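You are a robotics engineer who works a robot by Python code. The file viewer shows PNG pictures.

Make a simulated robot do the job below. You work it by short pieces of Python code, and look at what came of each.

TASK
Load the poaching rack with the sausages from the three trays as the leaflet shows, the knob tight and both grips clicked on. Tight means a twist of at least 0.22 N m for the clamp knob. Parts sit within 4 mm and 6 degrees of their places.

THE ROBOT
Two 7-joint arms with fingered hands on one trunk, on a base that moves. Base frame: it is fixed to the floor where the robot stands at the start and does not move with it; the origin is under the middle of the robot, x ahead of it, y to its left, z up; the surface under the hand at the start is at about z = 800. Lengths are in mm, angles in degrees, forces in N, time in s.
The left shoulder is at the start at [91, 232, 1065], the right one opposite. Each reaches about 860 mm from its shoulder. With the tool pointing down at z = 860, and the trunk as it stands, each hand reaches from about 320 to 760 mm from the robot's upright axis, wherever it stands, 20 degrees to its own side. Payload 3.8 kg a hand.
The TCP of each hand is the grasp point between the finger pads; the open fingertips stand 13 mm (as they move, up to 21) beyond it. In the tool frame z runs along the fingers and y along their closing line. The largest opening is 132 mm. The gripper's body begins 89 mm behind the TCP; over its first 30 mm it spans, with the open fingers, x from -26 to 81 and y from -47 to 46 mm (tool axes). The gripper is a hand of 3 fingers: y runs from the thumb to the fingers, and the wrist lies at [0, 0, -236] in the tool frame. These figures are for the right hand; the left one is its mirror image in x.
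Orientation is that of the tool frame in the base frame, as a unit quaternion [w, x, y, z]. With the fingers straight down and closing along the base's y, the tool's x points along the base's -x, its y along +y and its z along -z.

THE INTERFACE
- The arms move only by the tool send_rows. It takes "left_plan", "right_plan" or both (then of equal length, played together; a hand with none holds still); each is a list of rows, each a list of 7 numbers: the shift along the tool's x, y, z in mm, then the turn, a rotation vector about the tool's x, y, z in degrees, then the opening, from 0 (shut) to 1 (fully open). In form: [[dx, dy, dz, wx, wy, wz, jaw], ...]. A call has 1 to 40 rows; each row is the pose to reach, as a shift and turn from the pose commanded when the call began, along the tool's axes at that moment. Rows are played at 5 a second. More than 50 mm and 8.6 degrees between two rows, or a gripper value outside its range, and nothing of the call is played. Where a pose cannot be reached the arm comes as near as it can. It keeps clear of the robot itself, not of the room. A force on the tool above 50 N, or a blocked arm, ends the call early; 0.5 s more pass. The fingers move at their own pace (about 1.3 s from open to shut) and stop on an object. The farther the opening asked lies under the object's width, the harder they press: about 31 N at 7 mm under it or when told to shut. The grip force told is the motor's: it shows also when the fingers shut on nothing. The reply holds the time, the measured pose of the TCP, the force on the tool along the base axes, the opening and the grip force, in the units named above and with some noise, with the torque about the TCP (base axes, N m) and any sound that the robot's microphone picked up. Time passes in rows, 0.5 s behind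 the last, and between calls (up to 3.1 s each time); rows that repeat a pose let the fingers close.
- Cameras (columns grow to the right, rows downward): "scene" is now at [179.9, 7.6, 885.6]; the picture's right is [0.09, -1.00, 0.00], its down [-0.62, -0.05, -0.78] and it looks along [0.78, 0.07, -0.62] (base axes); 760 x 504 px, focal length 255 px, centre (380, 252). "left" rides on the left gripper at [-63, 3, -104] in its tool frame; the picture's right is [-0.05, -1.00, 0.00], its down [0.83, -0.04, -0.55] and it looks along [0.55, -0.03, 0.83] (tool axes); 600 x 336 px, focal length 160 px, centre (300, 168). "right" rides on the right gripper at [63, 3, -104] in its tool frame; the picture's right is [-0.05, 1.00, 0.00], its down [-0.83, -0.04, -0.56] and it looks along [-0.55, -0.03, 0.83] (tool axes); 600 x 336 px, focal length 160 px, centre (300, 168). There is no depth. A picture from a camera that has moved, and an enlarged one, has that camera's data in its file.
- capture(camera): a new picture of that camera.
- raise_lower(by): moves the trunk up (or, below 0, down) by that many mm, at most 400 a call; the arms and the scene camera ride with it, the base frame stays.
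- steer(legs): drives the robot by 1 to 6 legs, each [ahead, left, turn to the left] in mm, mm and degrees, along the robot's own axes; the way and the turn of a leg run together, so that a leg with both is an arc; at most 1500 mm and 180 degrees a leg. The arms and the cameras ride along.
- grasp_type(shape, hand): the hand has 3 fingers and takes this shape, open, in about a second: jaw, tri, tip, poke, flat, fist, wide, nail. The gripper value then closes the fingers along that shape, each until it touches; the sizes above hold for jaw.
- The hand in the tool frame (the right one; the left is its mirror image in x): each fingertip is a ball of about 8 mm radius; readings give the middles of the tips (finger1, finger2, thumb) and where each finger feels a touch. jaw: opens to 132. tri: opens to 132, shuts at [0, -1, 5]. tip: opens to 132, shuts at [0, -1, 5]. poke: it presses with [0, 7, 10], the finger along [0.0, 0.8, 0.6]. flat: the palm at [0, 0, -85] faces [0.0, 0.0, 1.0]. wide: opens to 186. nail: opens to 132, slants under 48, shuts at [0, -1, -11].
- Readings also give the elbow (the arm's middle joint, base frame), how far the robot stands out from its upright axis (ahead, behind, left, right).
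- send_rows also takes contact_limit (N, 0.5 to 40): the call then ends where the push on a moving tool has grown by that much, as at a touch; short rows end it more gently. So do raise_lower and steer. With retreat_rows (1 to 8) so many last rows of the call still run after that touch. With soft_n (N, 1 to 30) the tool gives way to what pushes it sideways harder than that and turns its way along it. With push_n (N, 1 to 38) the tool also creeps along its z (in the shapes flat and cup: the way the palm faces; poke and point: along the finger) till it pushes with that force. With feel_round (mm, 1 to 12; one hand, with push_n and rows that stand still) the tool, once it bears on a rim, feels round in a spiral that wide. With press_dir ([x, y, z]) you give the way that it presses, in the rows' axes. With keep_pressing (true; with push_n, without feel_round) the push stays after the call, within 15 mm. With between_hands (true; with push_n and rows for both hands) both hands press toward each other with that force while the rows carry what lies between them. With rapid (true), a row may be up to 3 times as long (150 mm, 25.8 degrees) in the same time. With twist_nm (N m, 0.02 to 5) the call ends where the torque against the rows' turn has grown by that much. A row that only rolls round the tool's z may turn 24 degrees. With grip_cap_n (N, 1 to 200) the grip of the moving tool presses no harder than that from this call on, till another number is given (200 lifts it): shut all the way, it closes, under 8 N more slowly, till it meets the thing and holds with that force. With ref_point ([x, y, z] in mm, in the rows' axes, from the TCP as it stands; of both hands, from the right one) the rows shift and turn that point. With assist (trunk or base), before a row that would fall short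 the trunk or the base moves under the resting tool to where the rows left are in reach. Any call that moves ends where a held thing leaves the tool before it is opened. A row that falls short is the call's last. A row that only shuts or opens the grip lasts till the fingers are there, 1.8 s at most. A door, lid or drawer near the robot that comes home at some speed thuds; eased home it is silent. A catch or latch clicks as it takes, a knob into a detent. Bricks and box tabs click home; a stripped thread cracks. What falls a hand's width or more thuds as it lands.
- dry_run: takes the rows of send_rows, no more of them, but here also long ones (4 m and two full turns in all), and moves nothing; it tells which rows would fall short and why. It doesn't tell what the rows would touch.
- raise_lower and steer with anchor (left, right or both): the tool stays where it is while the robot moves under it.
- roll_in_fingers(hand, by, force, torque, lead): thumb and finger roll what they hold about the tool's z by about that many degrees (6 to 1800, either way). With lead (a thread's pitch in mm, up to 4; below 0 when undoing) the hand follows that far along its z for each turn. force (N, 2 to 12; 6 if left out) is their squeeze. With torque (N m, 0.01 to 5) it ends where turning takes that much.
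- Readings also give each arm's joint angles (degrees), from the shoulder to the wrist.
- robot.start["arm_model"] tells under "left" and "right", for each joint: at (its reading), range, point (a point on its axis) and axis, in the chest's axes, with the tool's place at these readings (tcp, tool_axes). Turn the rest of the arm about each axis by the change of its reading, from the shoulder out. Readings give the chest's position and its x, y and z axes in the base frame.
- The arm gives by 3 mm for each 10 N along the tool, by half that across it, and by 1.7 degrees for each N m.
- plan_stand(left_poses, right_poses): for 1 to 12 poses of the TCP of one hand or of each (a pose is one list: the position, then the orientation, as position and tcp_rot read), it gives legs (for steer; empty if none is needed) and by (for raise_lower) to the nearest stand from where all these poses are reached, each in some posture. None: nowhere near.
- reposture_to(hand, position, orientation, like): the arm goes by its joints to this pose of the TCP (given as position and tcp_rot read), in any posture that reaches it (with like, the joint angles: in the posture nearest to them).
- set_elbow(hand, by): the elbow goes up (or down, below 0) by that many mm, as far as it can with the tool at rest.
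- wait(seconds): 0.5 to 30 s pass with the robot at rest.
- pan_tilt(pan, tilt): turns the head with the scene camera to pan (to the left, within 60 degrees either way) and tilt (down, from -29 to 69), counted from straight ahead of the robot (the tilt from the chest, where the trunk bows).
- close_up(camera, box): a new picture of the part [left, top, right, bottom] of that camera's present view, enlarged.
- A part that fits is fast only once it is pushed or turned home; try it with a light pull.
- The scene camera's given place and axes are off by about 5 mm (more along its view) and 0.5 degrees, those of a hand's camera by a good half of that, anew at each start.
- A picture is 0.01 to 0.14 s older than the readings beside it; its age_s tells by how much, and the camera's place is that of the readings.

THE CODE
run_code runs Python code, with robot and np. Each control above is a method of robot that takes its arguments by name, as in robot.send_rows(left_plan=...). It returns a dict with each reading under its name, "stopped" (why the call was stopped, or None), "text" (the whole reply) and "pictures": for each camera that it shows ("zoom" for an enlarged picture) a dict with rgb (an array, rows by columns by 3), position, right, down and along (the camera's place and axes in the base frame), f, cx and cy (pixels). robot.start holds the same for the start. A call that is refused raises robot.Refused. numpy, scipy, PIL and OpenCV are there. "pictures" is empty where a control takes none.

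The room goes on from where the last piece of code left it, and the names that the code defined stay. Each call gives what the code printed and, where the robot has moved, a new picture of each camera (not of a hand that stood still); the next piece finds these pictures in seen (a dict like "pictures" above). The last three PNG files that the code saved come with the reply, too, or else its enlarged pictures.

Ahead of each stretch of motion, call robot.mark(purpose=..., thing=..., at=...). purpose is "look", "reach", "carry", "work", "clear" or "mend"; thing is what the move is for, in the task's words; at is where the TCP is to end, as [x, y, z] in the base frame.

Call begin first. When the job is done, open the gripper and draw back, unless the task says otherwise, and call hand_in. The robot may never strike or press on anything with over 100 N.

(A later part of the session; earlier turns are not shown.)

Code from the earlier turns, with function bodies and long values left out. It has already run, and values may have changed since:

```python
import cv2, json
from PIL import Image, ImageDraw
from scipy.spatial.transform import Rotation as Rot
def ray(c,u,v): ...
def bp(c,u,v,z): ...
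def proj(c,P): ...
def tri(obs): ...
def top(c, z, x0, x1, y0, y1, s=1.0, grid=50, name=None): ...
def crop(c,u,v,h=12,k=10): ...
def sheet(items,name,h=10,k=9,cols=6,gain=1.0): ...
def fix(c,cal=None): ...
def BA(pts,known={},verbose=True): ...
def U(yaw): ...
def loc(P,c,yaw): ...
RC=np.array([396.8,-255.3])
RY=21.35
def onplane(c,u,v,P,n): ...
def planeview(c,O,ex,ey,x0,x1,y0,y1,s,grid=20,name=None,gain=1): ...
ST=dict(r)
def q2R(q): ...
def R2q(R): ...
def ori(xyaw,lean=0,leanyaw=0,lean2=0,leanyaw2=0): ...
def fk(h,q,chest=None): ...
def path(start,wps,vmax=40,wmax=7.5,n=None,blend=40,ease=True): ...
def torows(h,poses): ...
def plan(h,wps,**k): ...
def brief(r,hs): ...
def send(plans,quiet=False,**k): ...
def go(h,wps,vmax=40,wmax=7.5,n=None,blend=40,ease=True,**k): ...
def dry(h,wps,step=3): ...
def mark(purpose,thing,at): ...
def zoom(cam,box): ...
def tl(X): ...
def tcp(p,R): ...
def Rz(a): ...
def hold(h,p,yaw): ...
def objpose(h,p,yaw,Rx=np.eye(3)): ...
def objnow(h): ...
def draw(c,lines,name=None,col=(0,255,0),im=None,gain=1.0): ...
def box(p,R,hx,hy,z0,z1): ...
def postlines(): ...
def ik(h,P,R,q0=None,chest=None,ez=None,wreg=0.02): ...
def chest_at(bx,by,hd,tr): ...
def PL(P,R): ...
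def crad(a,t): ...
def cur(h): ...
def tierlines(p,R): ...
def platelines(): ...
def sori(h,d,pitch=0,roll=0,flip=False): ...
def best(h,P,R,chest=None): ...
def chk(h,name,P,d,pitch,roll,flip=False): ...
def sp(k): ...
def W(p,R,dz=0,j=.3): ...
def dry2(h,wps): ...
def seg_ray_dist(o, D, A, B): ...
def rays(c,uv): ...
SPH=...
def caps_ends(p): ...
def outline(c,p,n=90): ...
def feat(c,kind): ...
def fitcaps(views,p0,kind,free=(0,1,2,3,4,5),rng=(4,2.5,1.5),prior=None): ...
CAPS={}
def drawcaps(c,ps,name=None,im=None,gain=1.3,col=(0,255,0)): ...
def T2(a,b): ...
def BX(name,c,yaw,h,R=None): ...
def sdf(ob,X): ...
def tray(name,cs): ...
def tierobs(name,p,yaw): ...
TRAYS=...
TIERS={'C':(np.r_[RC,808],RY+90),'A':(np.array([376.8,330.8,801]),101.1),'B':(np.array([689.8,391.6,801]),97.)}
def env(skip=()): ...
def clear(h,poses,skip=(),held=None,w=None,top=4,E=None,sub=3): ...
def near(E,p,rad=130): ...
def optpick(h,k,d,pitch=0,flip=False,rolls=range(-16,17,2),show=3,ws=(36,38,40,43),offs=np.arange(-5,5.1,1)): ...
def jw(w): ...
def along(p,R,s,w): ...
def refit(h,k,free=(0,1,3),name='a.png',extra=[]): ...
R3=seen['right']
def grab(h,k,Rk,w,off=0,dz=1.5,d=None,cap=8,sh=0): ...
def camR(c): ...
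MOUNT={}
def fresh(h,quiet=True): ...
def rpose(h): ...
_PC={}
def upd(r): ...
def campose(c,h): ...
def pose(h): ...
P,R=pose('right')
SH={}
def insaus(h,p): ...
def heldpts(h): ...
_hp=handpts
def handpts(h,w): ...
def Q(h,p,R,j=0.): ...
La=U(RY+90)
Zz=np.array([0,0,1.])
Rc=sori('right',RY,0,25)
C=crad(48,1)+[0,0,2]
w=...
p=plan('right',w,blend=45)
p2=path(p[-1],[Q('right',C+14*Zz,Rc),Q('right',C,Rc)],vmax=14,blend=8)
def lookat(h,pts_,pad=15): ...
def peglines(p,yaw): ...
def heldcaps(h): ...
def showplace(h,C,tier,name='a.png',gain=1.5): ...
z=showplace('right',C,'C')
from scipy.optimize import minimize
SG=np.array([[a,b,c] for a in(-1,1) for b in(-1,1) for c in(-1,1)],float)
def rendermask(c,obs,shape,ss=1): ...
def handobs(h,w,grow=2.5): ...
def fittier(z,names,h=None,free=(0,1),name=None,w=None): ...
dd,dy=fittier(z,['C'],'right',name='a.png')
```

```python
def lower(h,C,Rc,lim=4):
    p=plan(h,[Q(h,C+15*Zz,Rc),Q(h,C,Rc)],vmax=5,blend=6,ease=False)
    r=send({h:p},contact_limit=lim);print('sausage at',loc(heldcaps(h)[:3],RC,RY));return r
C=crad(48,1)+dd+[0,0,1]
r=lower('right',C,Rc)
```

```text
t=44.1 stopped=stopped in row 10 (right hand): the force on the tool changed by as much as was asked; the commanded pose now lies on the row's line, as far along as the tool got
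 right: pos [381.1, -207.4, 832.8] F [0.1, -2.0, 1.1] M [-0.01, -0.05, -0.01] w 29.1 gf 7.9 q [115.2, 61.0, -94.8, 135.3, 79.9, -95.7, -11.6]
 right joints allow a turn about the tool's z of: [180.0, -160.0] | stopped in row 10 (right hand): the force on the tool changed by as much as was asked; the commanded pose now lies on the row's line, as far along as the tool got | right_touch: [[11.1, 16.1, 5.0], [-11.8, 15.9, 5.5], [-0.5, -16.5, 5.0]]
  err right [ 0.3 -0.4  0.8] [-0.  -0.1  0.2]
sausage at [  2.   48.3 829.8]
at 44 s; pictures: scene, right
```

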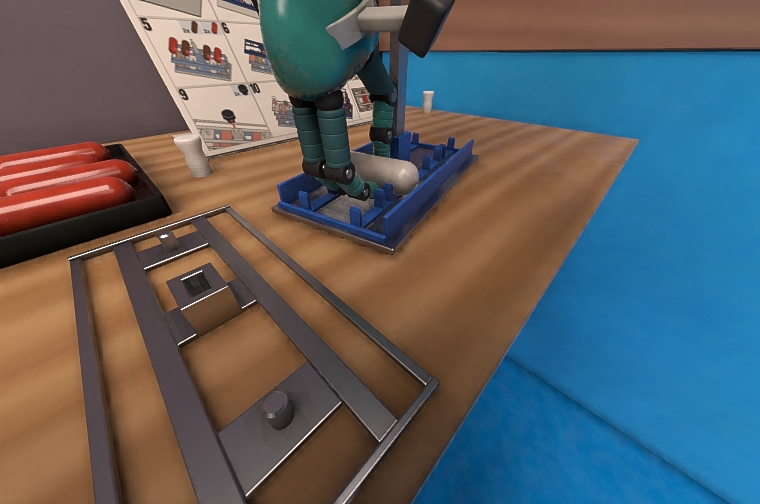

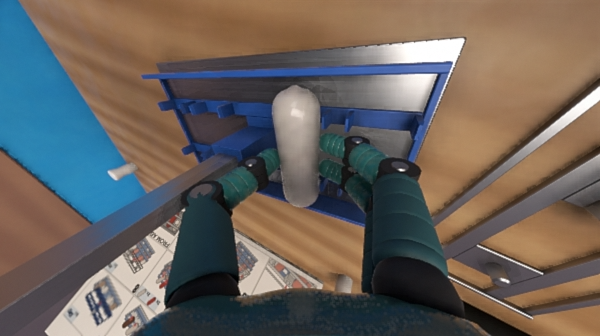

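```python
Zw=z_prev=None
import glob
print(sorted(glob.glob('*.png'))[-12:])
for k in ['W1','W3','W4']:
    p,e,n=fitcaps([R3],CAPS[k],'W',free=(0,1,3));print(k,CAPS[k].round(1),p.round(1),e,n);CAPS[k]=p
o=optpick('right','W1',CAPS['W1'][3])
```

```text
['a.png', 'b.png', 'c.png', 'hand.png', 'sh.png', 't.png', 'tl.png', 'tr.png', 'ts.png', 'w.png']
W1 [245.9 115.1 820.7  16.2  16.   34.5   0. ] [246.6 116.1 820.7  16.4  16.   34.5   0. ] 0.3034260080680671 68
W3 [232.  230.7 820.7   2.2  16.   34.5   0. ] [232.3 230.2 820.7   0.6  16.   34.5   0. ] 0.45478070298875295 60
W4 [222.6 290.9 820.7   4.7  16.   34.5   0. ] [222.9 291.1 820.7   5.1  16.   34.5   0. ] 0.40944805356718206 76
right W1 pitch 0 flip False [(1.96, 14.0, 38.0, 1.0, 1.5, 'W1'), (1.91, 14.0, 40.0, 2.0, 1.5, 'W1'), (1.83, 14.0, 40.0, 1.0, 1.5, 'Wtwall')]
at 44 s; pictures: none, as the robot has not moved
```

```python
DONE=0
def release(h,kind,out,w=36.5):
    """opens, shifting a little outward; registers the sausage; returns first retreat waypoint"""
    global DONE
    P,R=pose(h);c=heldcaps(h);DONE+=1;CAPS[f'{kind}p{DONE}']=c
    mark('clear',{'W':'white','B':'smoked','R':'red'}[kind]+' sausage',P-45*R[:,2])
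    r=send({h:[(P+out,R,jw(w))]},quiet=True);SH.pop(h)
    print('released: w',r[h+'_width'],'F',r[h+'_contact_force'],r.get(h+'_touch'),r['stopped'])
    return (P+out-40*R[:,2],R,jw(w+1))
def dryp(h,p):
    if len(p)>40: p=[p[int(i)] for i in np.linspace(0,len(p)-1,40)]
    t=robot.dry_run(**{h+'_plan':torows(h,p)})['text'].split('\n')[0];print('dry:',t);return t.startswith('every')
k='W1';Rk=sori('right',CAPS[k][3],0,13);G=CAPS[k][:3]+[0,0,1.5]+1*U(CAPS[k][3]+90)
P,R=pose('right')
w=[(P-40*R[:,2],R,jw(37)),(np.array([345,-120,925.]),sori('right',19,0,20),jw(39)),(np.array([262,90,905.]),Rk,jw(39)),along(G,Rk,45,39)]
p=path((P,R,jw(37)),w,blend=45)
print(clear('right',p,top=6))
if dryp('right',p+[along(G,Rk,0,39)]):
    w[0]=release('right','W',1.0*La)
    mark('reach','white sausage',tcp(G,Rk))
    r=go('right',w,blend=45)
    p,z=refit('right',k)
```

```text
[(-0.4, 'tCpeg', 'f20.25', 845), (7.0, 'tChub', 'th0.0', 845), (10.0, 'tCrail', 'f20.0', 845), (10.4, 'post', 'th2.0', 845), (13.1, 'plate', 'f10.0', 845), (20.1, 'table', 'f10.0', 845)]
dry: every row is in reach
released: w 34.4 F [0.9, -0.1, 0.3] None None
t=48.1 stopped=None
 right: pos [245.0, 126.8, 870.3] F [-0.1, -0.5, -0.2] M [-0.02, -0.01, 0.01] w 36.6 gf 0.0 q [131.5, 5.7, -81.8, 101.8, 102.8, -90.3, 15.9]
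 right joints allow a turn about the tool's z of: [180.0, -190.0]
  err right [1.9 1.1 0.4] [-0.1  0.   0. ]
W1 was [246.6 116.1 820.7  16.4] now [248.2 114.2 820.7  15.6  16.   34.5] 0.2 90
at 48 s; pictures: scene, right, a.png
```

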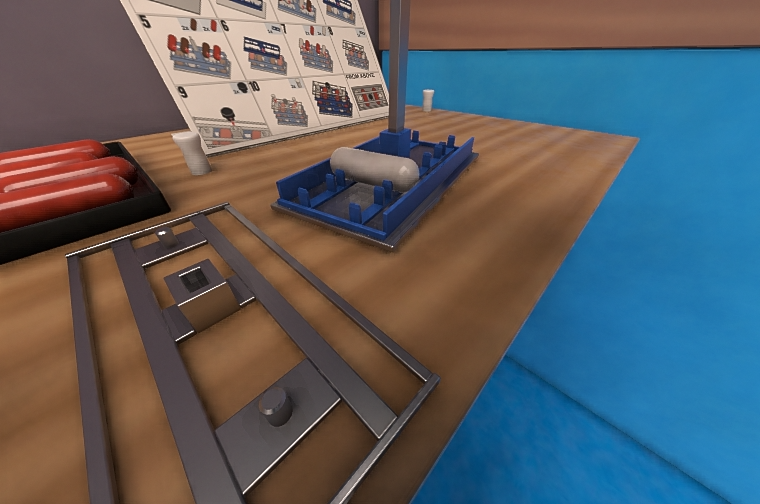

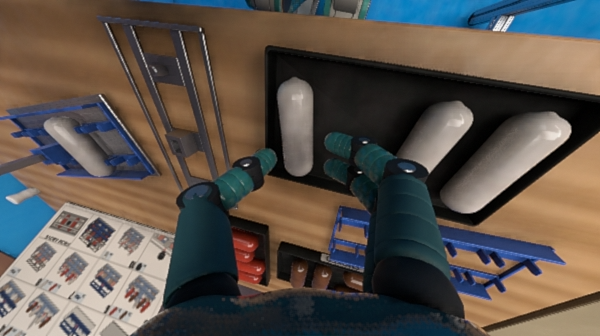

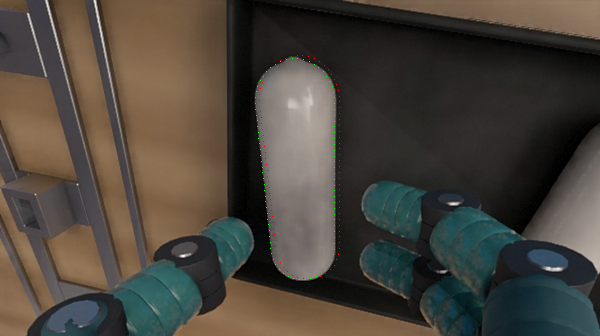

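```python
CAPS[k]=p;CAPS[k][2]=820.9
def boxlines(o): return box(o[2],o[3],o[4][0],o[4][1],o[4][2],o[4][2])[:1]
draw(z,sum([boxlines(o) for o in TRAYS[1:5]],[]),gain=2.2).resize((1200,672)).save('a.png')
o=optpick('right','W1',CAPS['W1'][3],rolls=[10,12,13,14],ws=(37,40))
```

```text
right W1 pitch 0 flip False [(1.23, 14.0, 37.0, 1.0, 1.5, 'Wtwall'), (1.11, 14.0, 40.0, 2.0, 1.5, 'Wtwall'), (0.86, 14.0, 40.0, 3.0, 1.5, 'W1')]
at 48 s; pictures: a.png
```

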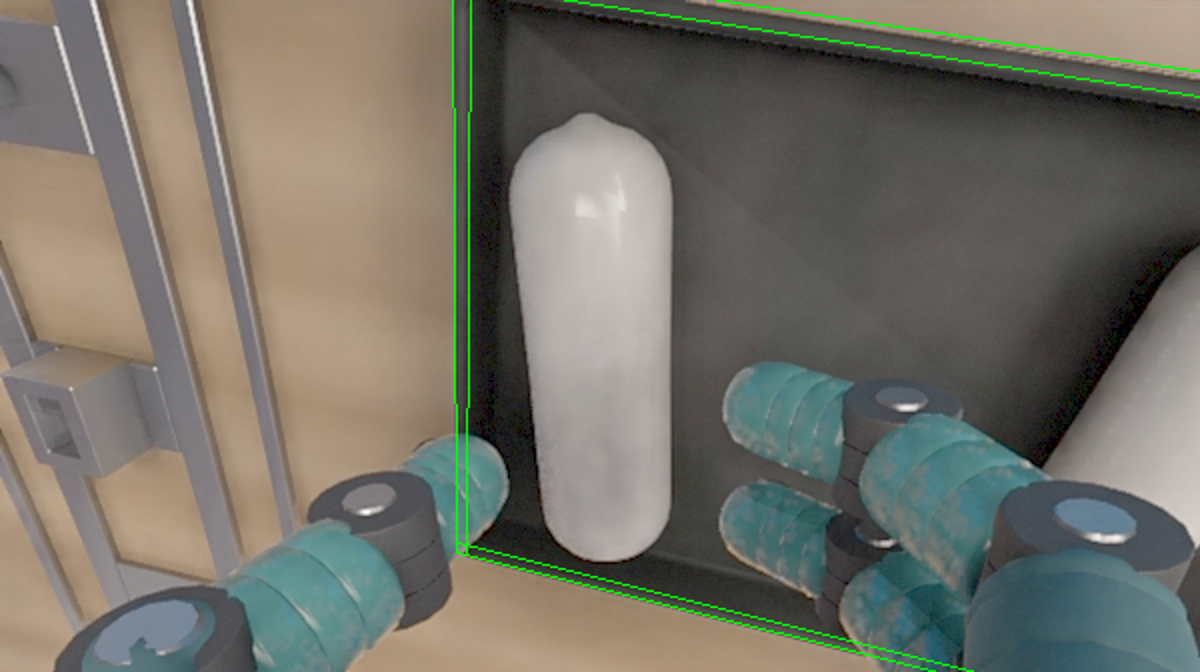

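```python
Rk=sori('right',CAPS[k][3],0,14)
r=grab('right',k,Rk,39,off=1.2,dz=2)
p,z=refit('right',k,free=(0,1,2,3),name=None);insaus('right',p);CAPS.pop(k)
Bb=U(RY)
def rk(a,b,z): return np.r_[RC,z]+a*La+b*Bb
P,R=pose('right');Rc=sori('right',RY,0,-33);C=crad(-48,1)+[0,0,4.5]
for mid in ([Q('right',rk(150,-45,905),sori('right',RY,0,-5)),Q('right',rk(20,-95,900),sori('right',RY,0,-20)),Q('right',rk(-90,-60,900),Rc)],
            [Q('right',rk(120,70,920),sori('right',RY,0,-5)),Q('right',rk(0,125,920),sori('right',RY,0,-20)),Q('right',rk(-100,60,905),Rc)]):
    w=[(P-45*R[:,2],R,0)]+mid+[Q('right',C-16*La+40*Zz,Rc)]
    p=plan('right',w,blend=45);p2=path(p[-1],[Q('right',C+14*Zz,Rc),Q('right',C,Rc)],vmax=14,blend=8)
    print(len(p),clear('right',p[1:],held=heldpts('right'),w=30,top=5));print(clear('right',p2,held=heldpts('right'),w=30,top=5));dryp('right',p+p2)
```

```text
clear [(1.7, 'Wtwall', 'th0.0', 827), (2.8, 'W1', 'th0.0', 827), (3.5, 'Wtfloor', 'f10.0', 827), (7.0, 'table', 'f10.0', 827)]
t=49.6 stopped=None
 right: pos [247.9, 114.2, 828.1] F [-0.6, 1.6, 5.5] M [-0.2, -0.05, 0.01] w 37.4 gf 0.2 q [127.8, 5.1, -87.1, 103.2, 98.9, -86.9, 17.4]
 right joints allow a turn about the tool's z of: [180.0, -190.0] | right_touch: [-, -, [1.5, -32.1, 14.6]]
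  err right [ 0.2 -2.1  1. ] [0.1 0.2 0.1]
t=50.9 stopped=None
 right: pos [247.4, 113.8, 828.1] F [-0.7, -1.2, 5.9] M [-0.26, -0.02, -0.01] w 28.2 gf 7.6 q [127.9, 5.0, -87.2, 103.1, 99.0, -87.2, 17.4]
 right joints allow a turn about the tool's z of: [180.0, -190.0] | left_mean force: [0.25, 0.06, 0.04] | right_mean force: [0.32, -1.17, 6.64] | right_touch: [[10.3, 12.6, 6.7], [-12.6, 13.3, 7.4], [3.0, -25.2, 10.2]]
W1 was [248.2 114.2 820.9  15.6] now [248.9 108.2 819.5  15.3  16.   34.5] 0.17 36
in hand (array([-0.24, -3.36,  9.26]), array([1.  , 0.01, 0.  ]))
18 [(23.2, 'post', 'f21.0', 882), (25.2, 'Wtwall', 'held', 868), (27.0, 'tCpeg', 'held', 882), (27.2, 'post', 'held', 910), (31.1, 'tCside', 'held', 882)]
[(1.3, 'tCpeg', 'held', 842), (4.1, 'tCrail', 'held', 842), (4.3, 'tChub', 'f20.25', 842), (5.5, 'tCside', 'held', 842), (7.9, 'post', 'f21.0', 845)]
dry: right hand would fall short: row 9, 10, 11, 12 (row 9: joint 4, 6 at its end (1 is at the shoulder); short by 14.0 mm and 1.0 degrees; another posture of the arm reaches the last pose; with assist the robot looks for a place from which the rows are in reach)
19 [(23.2, 'post', 'f21.0', 882), (26.3, 'Wtwall', 'held', 869), (27.0, 'tCpeg', 'held', 882), (31.1, 'tCside', 'held', 882), (34.2, 'tCpeg', 'th0.0', 882)]
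[(1.3, 'tCpeg', 'held', 842), (4.1, 'tCrail', 'held', 842), (4.3, 'tChub', 'f20.25', 842), (5.5, 'tCside', 'held', 842), (7.9, 'post', 'f21.0', 845)]
dry: every row is in reach
at 51 s; pictures: scene, right, 227_zoom.png
```

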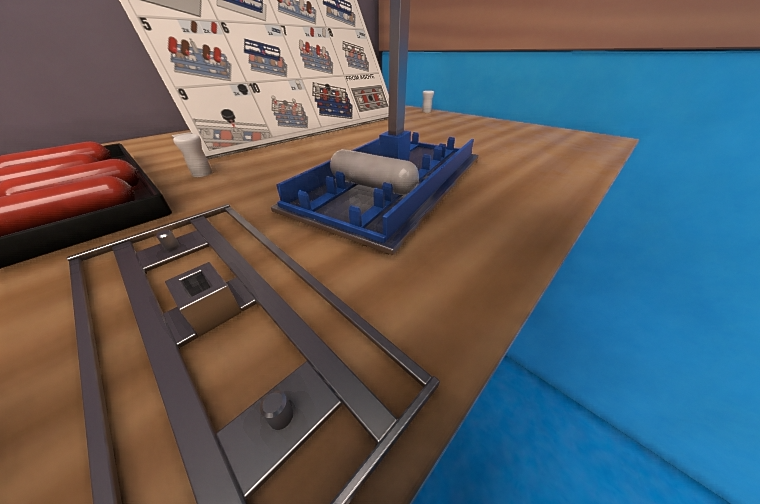

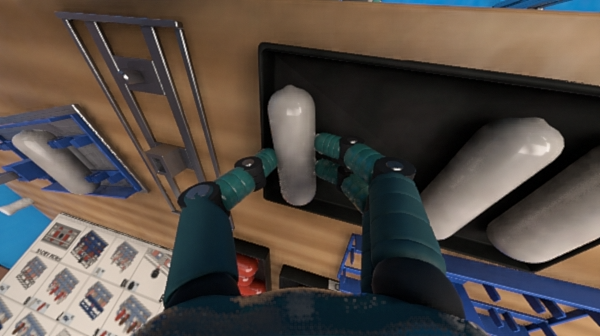

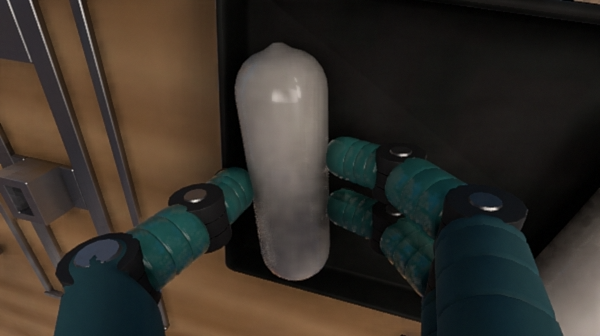

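```python
mark('carry','white sausage',Q('right',C,Rc)[0])
r=go('right',[(P-35*R[:,2]+[0,3,0],R,0)],vmax=14)
def refit_held(h,kind,name=None):
    CAPS['_'+kind]=heldcaps(h);c=CAPS.pop('_'+kind)
    uv,_=outline(fix(dict(robot.capture(camera=h)['pictures'][h],id=h)),c);lo=uv.min(0)-25;hi=uv.max(0)+25
    z=zoom(h,[max(lo[0],0),max(lo[1],0),min(hi[0],600),min(hi[1],336)])
    p,e,n=fitcaps([z],c,kind,free=(0,1,2,3,6),rng=(4,2.5,1.5));print('fit',round(e,2),n);insaus(h,p)
    if name: drawcaps(z,[p],name)
refit_held('right','W','a.png');print(r['right_fingertips'])
```

```text
t=52.2 stopped=None
 right: pos [244.8, 125.0, 860.6] F [0.4, 0.4, -0.6] M [-0.01, -0.02, 0.03] w 27.2 gf 8.2 q [130.3, 5.1, -83.1, 101.6, 102.1, -89.8, 16.6]
 right joints allow a turn about the tool's z of: [180.0, -190.0] | right_touch: [[10.8, 13.8, 7.3], [-12.5, 14.2, 6.6], [-0.7, -18.3, 5.6]]
  err right [-1.1  1.9 -0.1] [0.6 0.1 0. ]
fit 0.13 76
in hand (array([ 0.64, -2.65,  8.95]), array([ 1.  , -0.01, -0.02]))
[[12.5, 20.1, 5.0], [-11.8, 19.7, 5.1], [-0.3, -25.2, 4.5]]
at 52 s; pictures: scene, right, a.png
```

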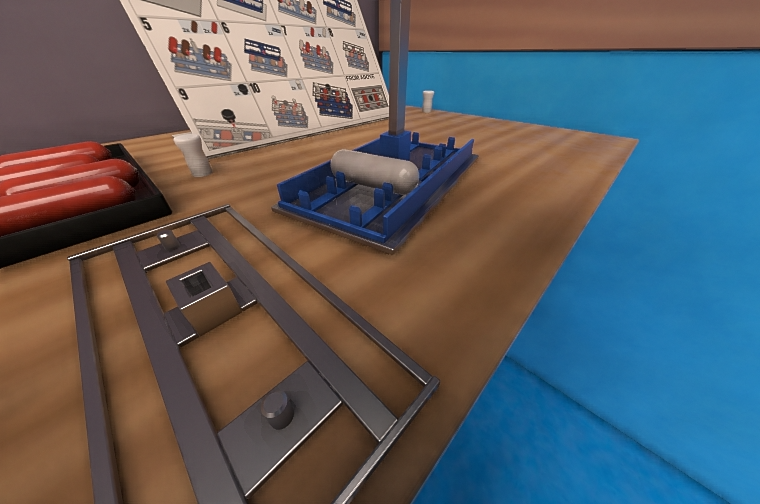

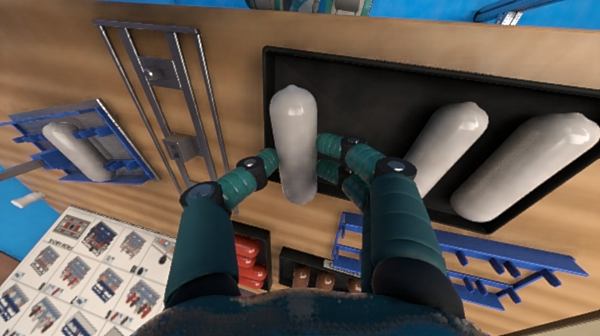

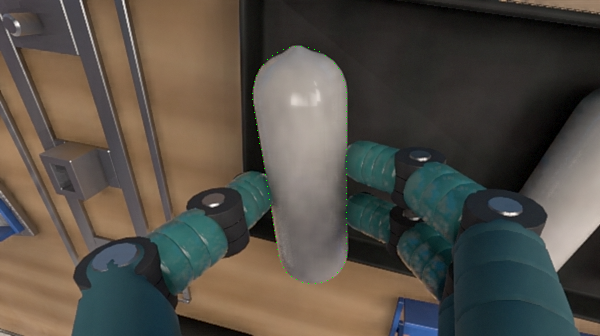

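```python
_hp2=handpts
def handpts(h,w):
    H,lab=_hp2(h,w);y=w/2+8.2+4.5
    N=np.array([[12,y,10.5,4.5],[-12,y,10.5,4.5],[0,-y,10.5,5]]);H[:36,1]+=YOFF.get(h,0);N[:,1]+=YOFF.get(h,0)
    return np.r_[H[:36],N,H[36:]],lab[:36]+['nail']*3+lab[36:]
YOFF={'right':-2.6}
C=crad(-48,1)+[0,0,3]
w=[Q('right',rk(170,55,915),sori('right',RY,0,-3)),Q('right',rk(0,125,920),sori('right',RY,0,-20)),Q('right',rk(-95,60,905),Rc),Q('right',C-16*La+40*Zz,Rc)]
p=plan('right',w,blend=45);p2=path(p[-1],[Q('right',C+14*Zz,Rc),Q('right',C,Rc)],vmax=14,blend=8)
print(len(p),clear('right',p,held=heldpts('right'),w=29,top=5));print(clear('right',p2,held=heldpts('right'),w=29,top=6))
if dryp('right',p+p2):
    r=send({'right':p})
    refit_held('right','W')
    z=showplace('right',C,'C',name='b.png');dd,dy=fittier(z,['C'],'right',name='a.png')
```

```text
18 [(24.7, 'Wtwall', 'held', 869), (25.2, 'tCpeg', 'held', 880), (26.0, 'post', 'f11.0', 880), (28.3, 'tCpeg', 'nail', 882), (29.5, 'tCside', 'held', 880)]
[(0.7, 'tCpeg', 'held', 840), (1.9, 'plate', 'nail', 840), (2.2, 'tCrail', 'held', 840), (5.1, 'tChub', 'nail', 843), (5.4, 'tCside', 'held', 840), (6.6, 'plate', 'held', 840)]
dry: every row is in reach
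t=56.3 stopped=None
 right: pos [422.5, -318.9, 882.4] F [-1.3, 0.3, 0.1] M [0.03, 0.01, -0.02] w 27.0 gf 8.1 q [84.0, 98.0, -66.6, 102.0, 131.7, -77.6, -93.0]
 right joints allow a turn about the tool's z of: [270.0, -80.0] | right_touch: [[11.2, 13.9, 6.8], [-12.0, 14.2, 7.3], [0.8, -17.9, 5.4]]
  err right [ 0.5 -0.5  3.3] [-0.3  0.1 -0.2]
fit 0.14 40
in hand (array([ 2.03, -2.79,  5.82]), array([ 1.  , -0.02, -0.06]))
tier shift a,b,z,yaw [0.34 2.06 0.   0.  ] cost 0.147 -> 0.039
at 56 s; pictures: scene, right, b.png, a.png
```

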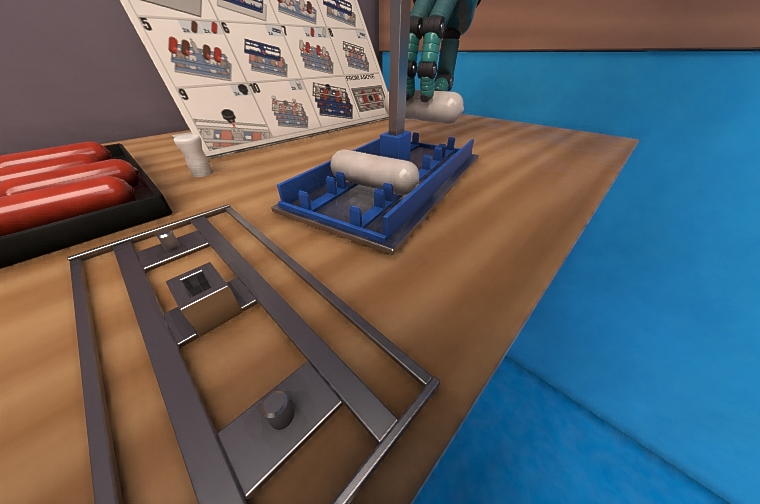

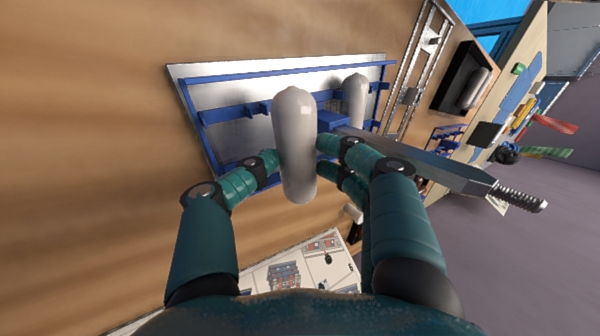

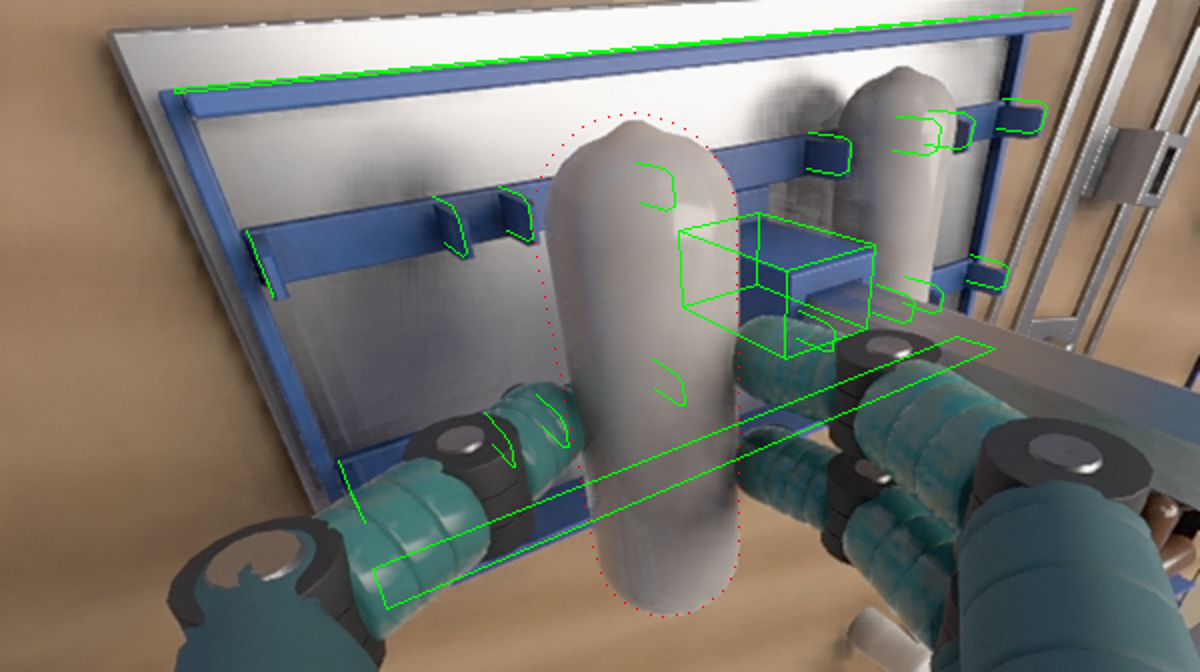

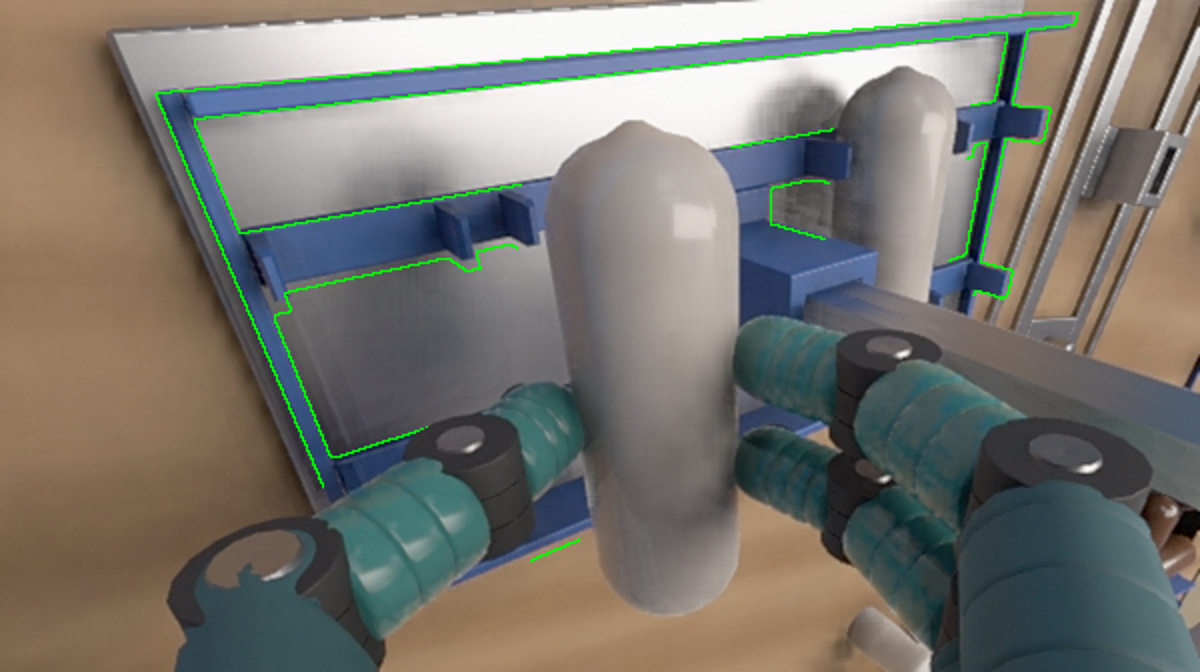

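```python
SH['right']=(np.array([0.64,-2.65,8.95]),np.array([1.,-0.01,-0.02]))
RC=RC+(2.0*Bb+0.5*La)[:2];TIERS['C']=(np.r_[RC,808],RY+90)
Rc=sori('right',RY,0,-30);C=crad(-48,1)+[0,0,3]
print(clear('right',[Q('right',C+14*Zz,Rc),Q('right',C,Rc)],held=heldpts('right'),w=29,top=5))
r=lower('right',C,Rc)
```

```text
[(0.7, 'tCpeg', 'held', 840), (2.2, 'tCrail', 'held', 840), (3.1, 'plate', 'nail', 840), (4.4, 'tChub', 'nail', 849), (5.4, 'tCside', 'held', 840)]
t=58.7 stopped=None
 right: pos [417.4, -302.4, 838.6] F [0.5, -0.6, -0.4] M [0.0, 0.01, 0.01] w 27.0 gf 7.7 q [84.0, 96.0, -71.8, 106.4, 126.3, -69.3, -90.6]
 right joints allow a turn about the tool's z of: [270.0, -80.0] | right_touch: [[11.3, 13.9, 6.5], [-12.0, 13.5, 6.7], [0.6, -18.6, 6.2]]
  err right [ 0.7  0.3 -0.9] [ 0.  -0.4 -0.1]
sausage at [  0.8 -48.  830.1]
at 59 s; pictures: scene, right
```

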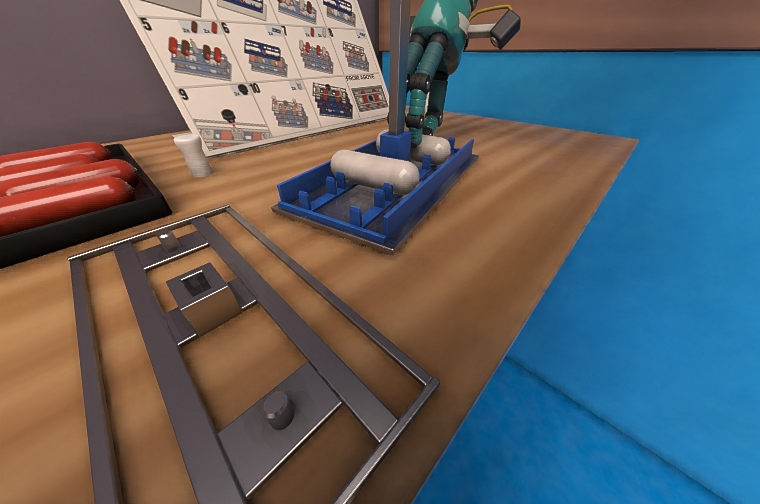

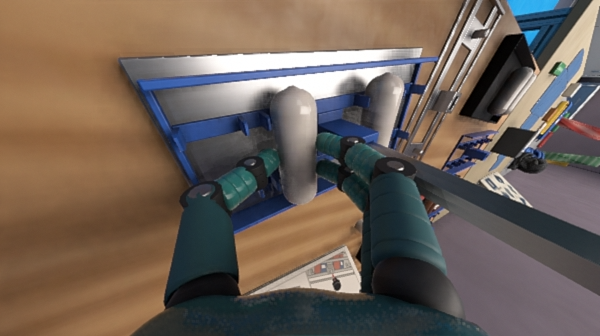

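```python
YOFF={}
CAPS['Wp1'][:4]=[*rk(48,0,828.7),RY]
def optplace(h,a,t,pitch=0,flip=False,rolls=range(-36,37,4),dzs=(1,2.5),oz=5.5,sh=(0,),show=3,extra=()):
    C=crad(a,t);E=[o for o in near(env(),C,160)]+list(extra);out=[]
    for roll in rolls:
        R=sori(h,RY,pitch,roll,flip)
        for s in sh:
          for dz in dzs:
            P=C+[0,0,dz]+s*Bb-oz*R[:,2]
            c1=clear(h,[(P+[0,0,e],R,jw(30)) for e in(0,7,14)],E=E,top=1,sub=1)[0]
            c2=clear(h,[(P+np.sign(a)*La-e*R[:,2],R,jw(35)) for e in(0,6,12,20)],E=E,top=1,sub=1)[0]
            m=min(c1,c2);out.append((round(m[0]-.3*dz,1),roll,s,dz,m[1],m[2]))
    out.sort(reverse=True);print(h,a,t,'pitch',pitch,flip,out[:show]);return out[0]
wp2=('cap','Wp2',*caps_ends([*rk(-48,0,828.7),RY,16,34.5,0]),16)
P,R=pose('right')
for pitch in (8,14,20):
    o=optpick('right','B4',CAPS['B4'][3],pitch,rolls=(-12,-14,-16,-18),show=1)
    optplace('right',-101,1,pitch,rolls=range(-24,1,4),sh=(0,1.5,3),extra=[wp2])
    Rk=sori('right',CAPS['B4'][3],pitch,-16);G=CAPS['B4'][:3]
    w=[(P-45*R[:,2],R,jw(37)),(rk(-90,70,915),R,jw(38)),(rk(20,135,930),sori('right',RY,pitch/2,-22),jw(38)),(np.array([520,60,925.]),Rk,jw(38)),along(G,Rk,45,38)]
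    p=path((P,R,jw(37)),w,blend=45);print(clear('right',p[1:]));dryp('right',p+[along(G,Rk,0,38)])
```

```text
right B4 pitch 8 flip False [(0.16, -18.0, 36.0, -2.0, 1.5, 'B4')]
right -101 1 pitch 8 False [(1.9, -12, 3, 2.5, 'Wp2', 'nail'), (1.9, -12, 1.5, 2.5, 'Wp2', 'nail'), (1.9, -12, 0, 2.5, 'Wp2', 'nail')]
[(21.6, 'post', 'f11.0', 872), (21.8, 'tCpeg', 'nail', 872), (22.9, 'Btwall', 'nail', 868), (26.6, 'B4', 'f10.0', 868)]
dry: every row is in reach
right B4 pitch 14 flip False [(-0.08, -18.0, 36.0, -2.0, 1.5, 'B3')]
right -101 1 pitch 14 False [(1.6, -12, 3, 2.5, 'Wp2', 'nail'), (1.6, -12, 1.5, 2.5, 'Wp2', 'nail'), (1.6, -12, 0, 2.5, 'Wp2', 'nail')]
[(21.6, 'post', 'f11.0', 872), (21.7, 'tCpeg', 'nail', 872), (22.2, 'Btwall', 'nail', 867), (24.8, 'B4', 'f10.0', 867)]
dry: every row is in reach
right B4 pitch 20 flip False [(-0.89, -16.0, 36.0, -3.0, 1.5, 'B3')]
right -101 1 pitch 20 False [(0.9, -12, 3, 2.5, 'Wp2', 'f10.5'), (0.9, -12, 1.5, 2.5, 'Wp2', 'f10.5'), (0.9, -12, 0, 2.5, 'Wp2', 'f10.5')]
[(21.1, 'Btwall', 'nail', 866), (21.6, 'post', 'f11.0', 872), (21.7, 'tCpeg', 'nail', 872), (22.7, 'B4', 'f10.0', 866)]
dry: every row is in reach
at 59 s; pictures: scene
```

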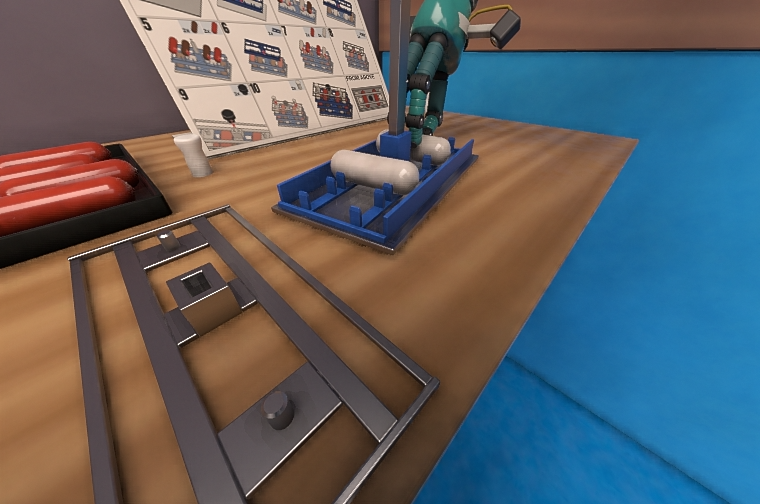

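```python
def optpick(h,k,d,pitch=0,flip=False,rolls=range(-16,17,2),show=3,ws=(36,38,40,43),offs=np.arange(-5,5.1,1),dzs=(0,1.5)):
    c=CAPS[k][:3];E=near(env(),c,70);out=[]
    for roll in rolls:
        R=sori(h,d,pitch,roll,flip)
        for w in ws:
            H,lab=handpts(h,w);H=H[:39]
            for off in offs:
                for dz in dzs:
                    P=tcp(c+off*U(d+90)+[0,0,dz],R)
                    X=np.concatenate([P-s*R[:,2]+H[:,:3]@R.T for s in (0,5,10,16)]);rr=np.tile(H[:,3],4)
                    ds=[((sdf(o,X)-rr).min(),o[1]) for o in E];m=min(ds)
                    out.append((round(m[0]-.1*abs(off)-.2*dz,2),roll,w,off,dz,m[1]))
    out.sort(reverse=True)
    if show: print(h,k,'pitch',pitch,'flip',flip,[tuple(float(v) if not isinstance(v,str) else v for v in o) for o in out[:show]])
    return out[0]
k='B4';Rk=sori('right',CAPS[k][3],8,-16);G=CAPS[k][:3]-2*U(CAPS[k][3]+90)
w=[None,(rk(-90,70,915),R,jw(38)),(rk(20,135,930),sori('right',RY,4,-22),jw(39)),(np.array([520,60,925.]),Rk,jw(39)),along(G,Rk,45,39)]
w[0]=release('right','W',-1.0*La)
mark('reach','smoked sausage',tcp(G,Rk))
r=go('right',w,blend=45)
CAPS['Wp2'][:4]=[*rk(-48,0,828.7),RY];CAPS['Wp2'][6]=0
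p,z=refit('right',k)
p3,e,n=fitcaps([dict(robot.capture(camera='right')['pictures']['right'],id='right')],CAPS['B3'],'B',free=(0,1,3));print(CAPS['B3'],p3,e,n)
```

```text
released: w 30.3 F [0.4, 0.7, 1.1] None None
t=63.6 stopped=None
 right: pos [551.3, 170.3, 865.3] F [-0.5, 0.4, 0.4] M [0.01, 0.01, 0.01] w 37.2 gf 0.0 q [117.7, 18.5, -79.1, 63.6, 94.6, -69.1, -27.9]
 right joints allow a turn about the tool's z of: [200.0, -140.0]
  err right [-2.3 -0.5 -2. ] [0.  0.4 0.2]
B4 was [557.9 186.6 820.7   8.7] now [560.2 187.6 820.7   8.4  16.   34.5] 0.18 84
[542.   232.6  820.7   10.56  16.    34.5    0.  ] [545.12 233.78 820.7    9.48  16.    34.5    0.  ] 0.27249462676808633 62
at 64 s; pictures: scene, right, a.png
```

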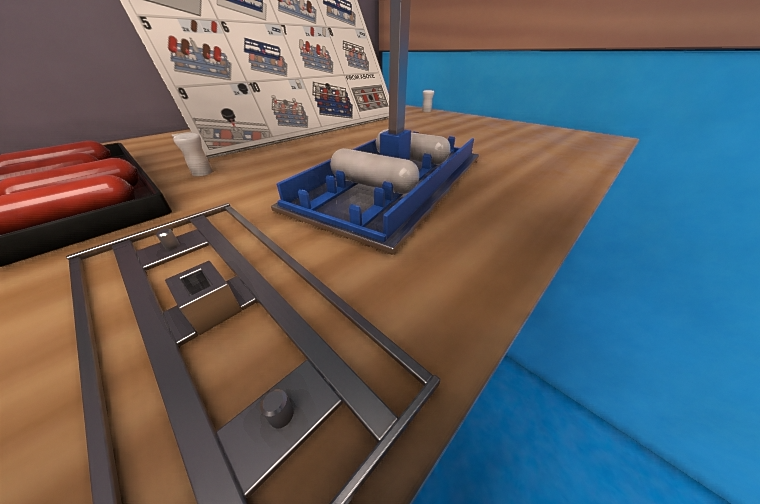

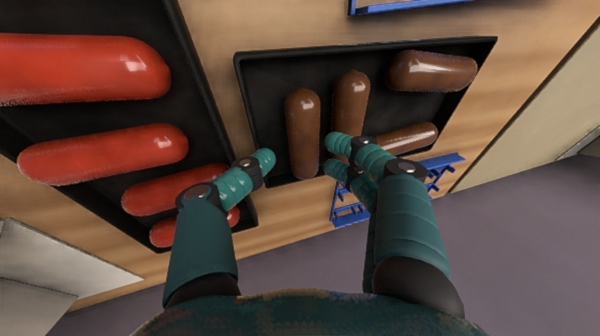

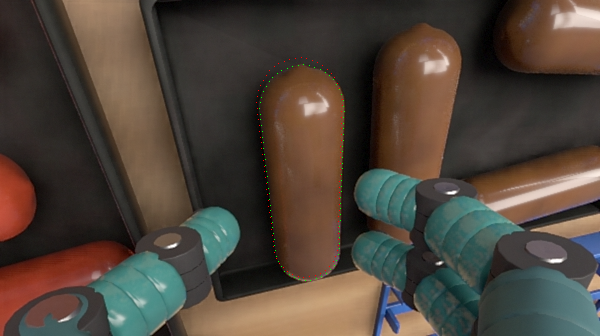

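```python
print(fitcaps([z],p,'B',free=(0,1,2,3)))
CAPS[k]=p;CAPS['B3']=p3
for o in TRAYS[5:10]: o[2][:]+=[2.3,1,0]
o=optpick('right',k,CAPS[k][3],8,rolls=(-14,-16,-18),ws=(37,39),offs=np.arange(-4,1,.5))
```

```text
(array([559.87, 187.31, 821.81,   8.5 ,  16.  ,  34.5 ,   0.  ]), 0.14140107961544768, 84)
right B4 pitch 8 flip False [(-1.61, -14.0, 37.0, -4.0, 1.5, 'B4'), (-1.84, -14.0, 37.0, -3.5, 1.5, 'B3'), (-2.07, -16.0, 37.0, -3.5, 1.5, 'Btfloor')]
at 64 s; pictures: none, as the robot has not moved
```

```python
CAPS[k][:3]=[560,187.4,821.4]
Rk=sori('right',CAPS[k][3],8,-15)
r=grab('right',k,Rk,39,off=-2.5,dz=1.5)
p,z=refit('right',k,free=(0,1,2,3));insaus('right',p);print(r['right_fingertips'])
```

```text
clear [(-2.7, 'B3', 'nail', 827), (-0.5, 'Btfloor', 'nail', 827), (1.2, 'Btwall', 'th0.75', 827), (1.6, 'B4', 'f10.0', 827)]
t=65.2 stopped=None
 right: pos [559.2, 185.0, 828.3] F [-1.0, -0.1, 0.7] M [-0.02, 0.01, 0.0] w 37.2 gf 0.1 q [115.4, 12.7, -80.3, 55.5, 92.2, -67.4, -30.6]
 right joints allow a turn about the tool's z of: [200.0, -140.0] | right_touch: [-, -, [0.7, -42.3, -5.8]]
  err right [0.1 1.6 1.5] [-0.3 -0.2  0.1]
t=66.2 stopped=None
 right: pos [559.3, 184.7, 828.0] F [0.5, 0.8, 0.0] M [-0.01, 0.0, 0.01] w 29.5 gf 8.1 q [115.4, 12.7, -80.3, 55.6, 92.2, -67.4, -30.5]
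 right joints allow a turn about the tool's z of: [200.0, -140.0] | left_mean force: [0.07, -0.16, 0.18] | right_mean force: [0.02, -0.05, 0.15] | right_touch: [[11.3, 17.3, 5.0], [-11.1, 16.4, 5.2], [-0.3, -16.2, 5.8]]
B4 was [560.  187.4 821.4   8.4] now [559.9 186.6 821.2   9.4  16.   34.5] 0.22 70
in hand (array([ 1.03, -0.27,  7.4 ]), array([ 0.99, -0.01, -0.15]))
[[12.0, 23.7, 5.0], [-12.3, 22.1, 4.7], [0.8, -22.9, 3.4]]
at 66 s; pictures: scene, right, a.png
```

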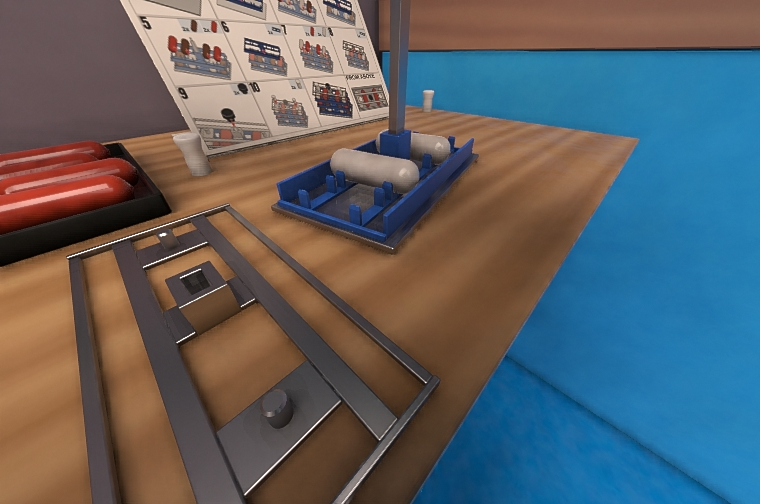

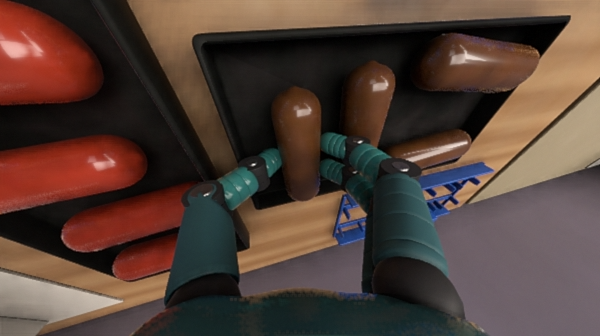

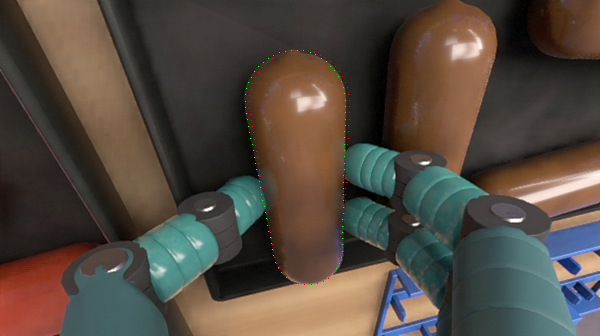

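```python
CAPS.pop(k);CAPS['B3'][1]+=1
_hp3=handpts
def handpts(h,w):
    H,lab=_hp3(h,w);H[25:28,3]+=[.7,1.2,.8];return H,lab
def align(h,R):
    """turn R so that the held sausage lies level and across the rack"""
    u=R@SH[h][1];t=Bb*np.sign(u@Bb);v=np.cross(u,t);s=np.linalg.norm(v)
    return Rot.from_rotvec(v/max(s,1e-9)*np.arcsin(s)).as_matrix()@R
def dry2h(plans):
    n=max(len(p) for p in plans.values());pl={h:p+[p[-1]]*(n-len(p)) for h,p in plans.items()}
    if n>40: pl={h:[p[int(i)] for i in np.linspace(0,n-1,40)] for h,p in pl.items()}
    t=robot.dry_run(**{h+'_plan':torows(h,p) for h,p in pl.items()})['text'];t=' '.join(l for l in t.split('\n') if 'fingertips' not in l);print('dry:',t);return t.startswith('every')
P,R=pose('right');Rc=align('right',sori('right',RY,8,-13));C=crad(-101,1)+[0,0,2.5]
w=[(P-45*R[:,2],R,0),Q('right',[525,40,925],R),Q('right',rk(0,135,925),Rc),Q('right',rk(-105,50,905),Rc),Q('right',C-8*La+42*Zz,Rc)]
pr=plan('right',w,blend=45);p2=path(pr[-1],[Q('right',C+14*Zz,Rc),Q('right',C,Rc)],vmax=14,blend=8)
print(len(pr),clear('right',pr,held=heldpts('right'),w=30,top=4));print(clear('right',p2,held=heldpts('right'),w=30,top=6))
CAPS['B1'][2]=821.4
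o=optpick('left','B1',CAPS['B1'][3]-180,0,False,rolls=(12,14,16,18),ws=(37,40),dzs=(3,4,5))
Rl=sori('left',CAPS['B1'][3]-180,0,16);Gl=CAPS['B1'][:3]+[0,0,4]
pl=plan('left',[(np.array([500,320,1020.]),sori('left',-105,0,10),jw(45)),along(Gl,Rl,45,38)],blend=60,n=len(pr))
print(clear('left',pl))
ok=dry2h({'right':pr+p2,'left':pl+[along(Gl,Rl,0,38)]})
```

```text
18 [(8.0, 'B3', 'nail', 840), (10.0, 'Btwall', 'held', 840), (10.7, 'Btwall', 'th0.5', 840), (12.1, 'Btfloor', 'held', 840)]
[(1.2, 'tCpeg', 'held', 838), (2.1, 'tCrail', 'held', 838), (4.2, 'tCend', 'nail', 838), (4.3, 'Wp2', 'nail', 838), (5.4, 'tCside', 'held', 838), (5.8, 'tCpeg', 'f10.0', 838)]
left B1 pitch 0 flip False [(2.23, 14.0, 40.0, 1.0, 5.0, 'Btwall'), (2.16, 14.0, 40.0, 0.0, 5.0, 'B1'), (2.13, 14.0, 40.0, 2.0, 5.0, 'Btwall')]
[(27.6, 'B2', 'nail', 873), (31.3, 'B1', 'th0.0', 873), (44.8, 'Btfloor', 'nail', 873), (45.6, 'Btwall', 'nail', 873)]
dry: every row is in reach
at 66 s; pictures: scene
```

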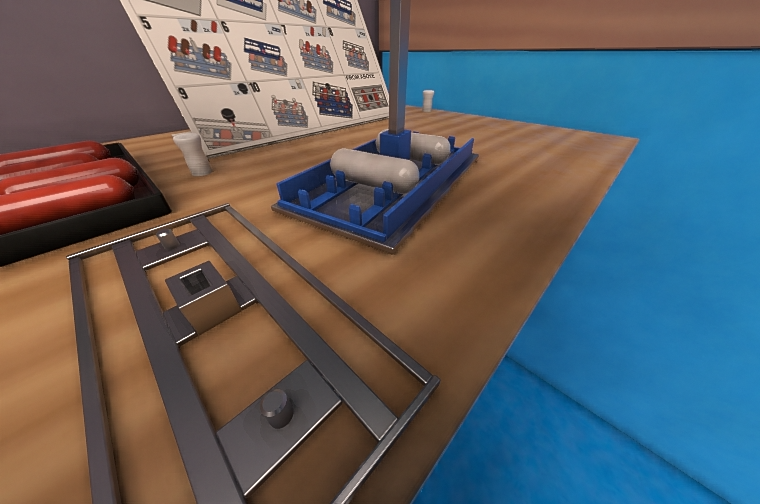

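```python
mark('carry','smoked sausage',Q('right',C,Rc)[0])
r=send({'right':pr,'left':pl})
refit_held('right','B')
z=showplace('right',C,'C',name='b.png');dd,dy=fittier(z,['C'],'right')
p,zl=refit('left','B1')
```

```text
t=70.3 stopped=None
 right: pos [437.9, -357.7, 877.7] F [-0.7, 1.1, -0.5] M [0.0, 0.0, 0.0] w 29.5 gf 7.9 q [92.7, 105.5, -74.8, 113.8, 112.8, -66.4, -83.0]
 left: pos [505.8, 310.8, 873.8] F [0.0, -0.2, 0.1] M [0.03, 0.0, 0.0] w 39.1 gf 0.0 q [117.9, 73.8, -99.6, 86.0, -65.3, 88.4, 32.9]
 left joints allow a turn about the tool's z of: [210.0, -140.0] | right joints allow a turn about the tool's z of: [250.0, -90.0] | right_touch: [[10.1, 17.4, 5.1], [-11.2, 16.1, 7.1], [0.6, -15.9, 5.1]]
  err right [-0.4  1.7 -0.8] [ 0.2  0.  -0.1]
  err left [-0.8 -0.3  0.2] [-0.1  0.3  0. ]
fit 0.23 71
in hand (array([ 4.2 ,  0.38, 16.81]), array([ 0.88, -0.03, -0.47]))
tier shift a,b,z,yaw [-0.43  0.75  0.    0.  ] cost 0.065 -> 0.04
B1 was [490.7 311.7 821.4  90.2] now [491.3 312.9 821.4  89.9  16.   34.5] 0.13 87
at 70 s; pictures: scene, right, left, b.png, a.png
```

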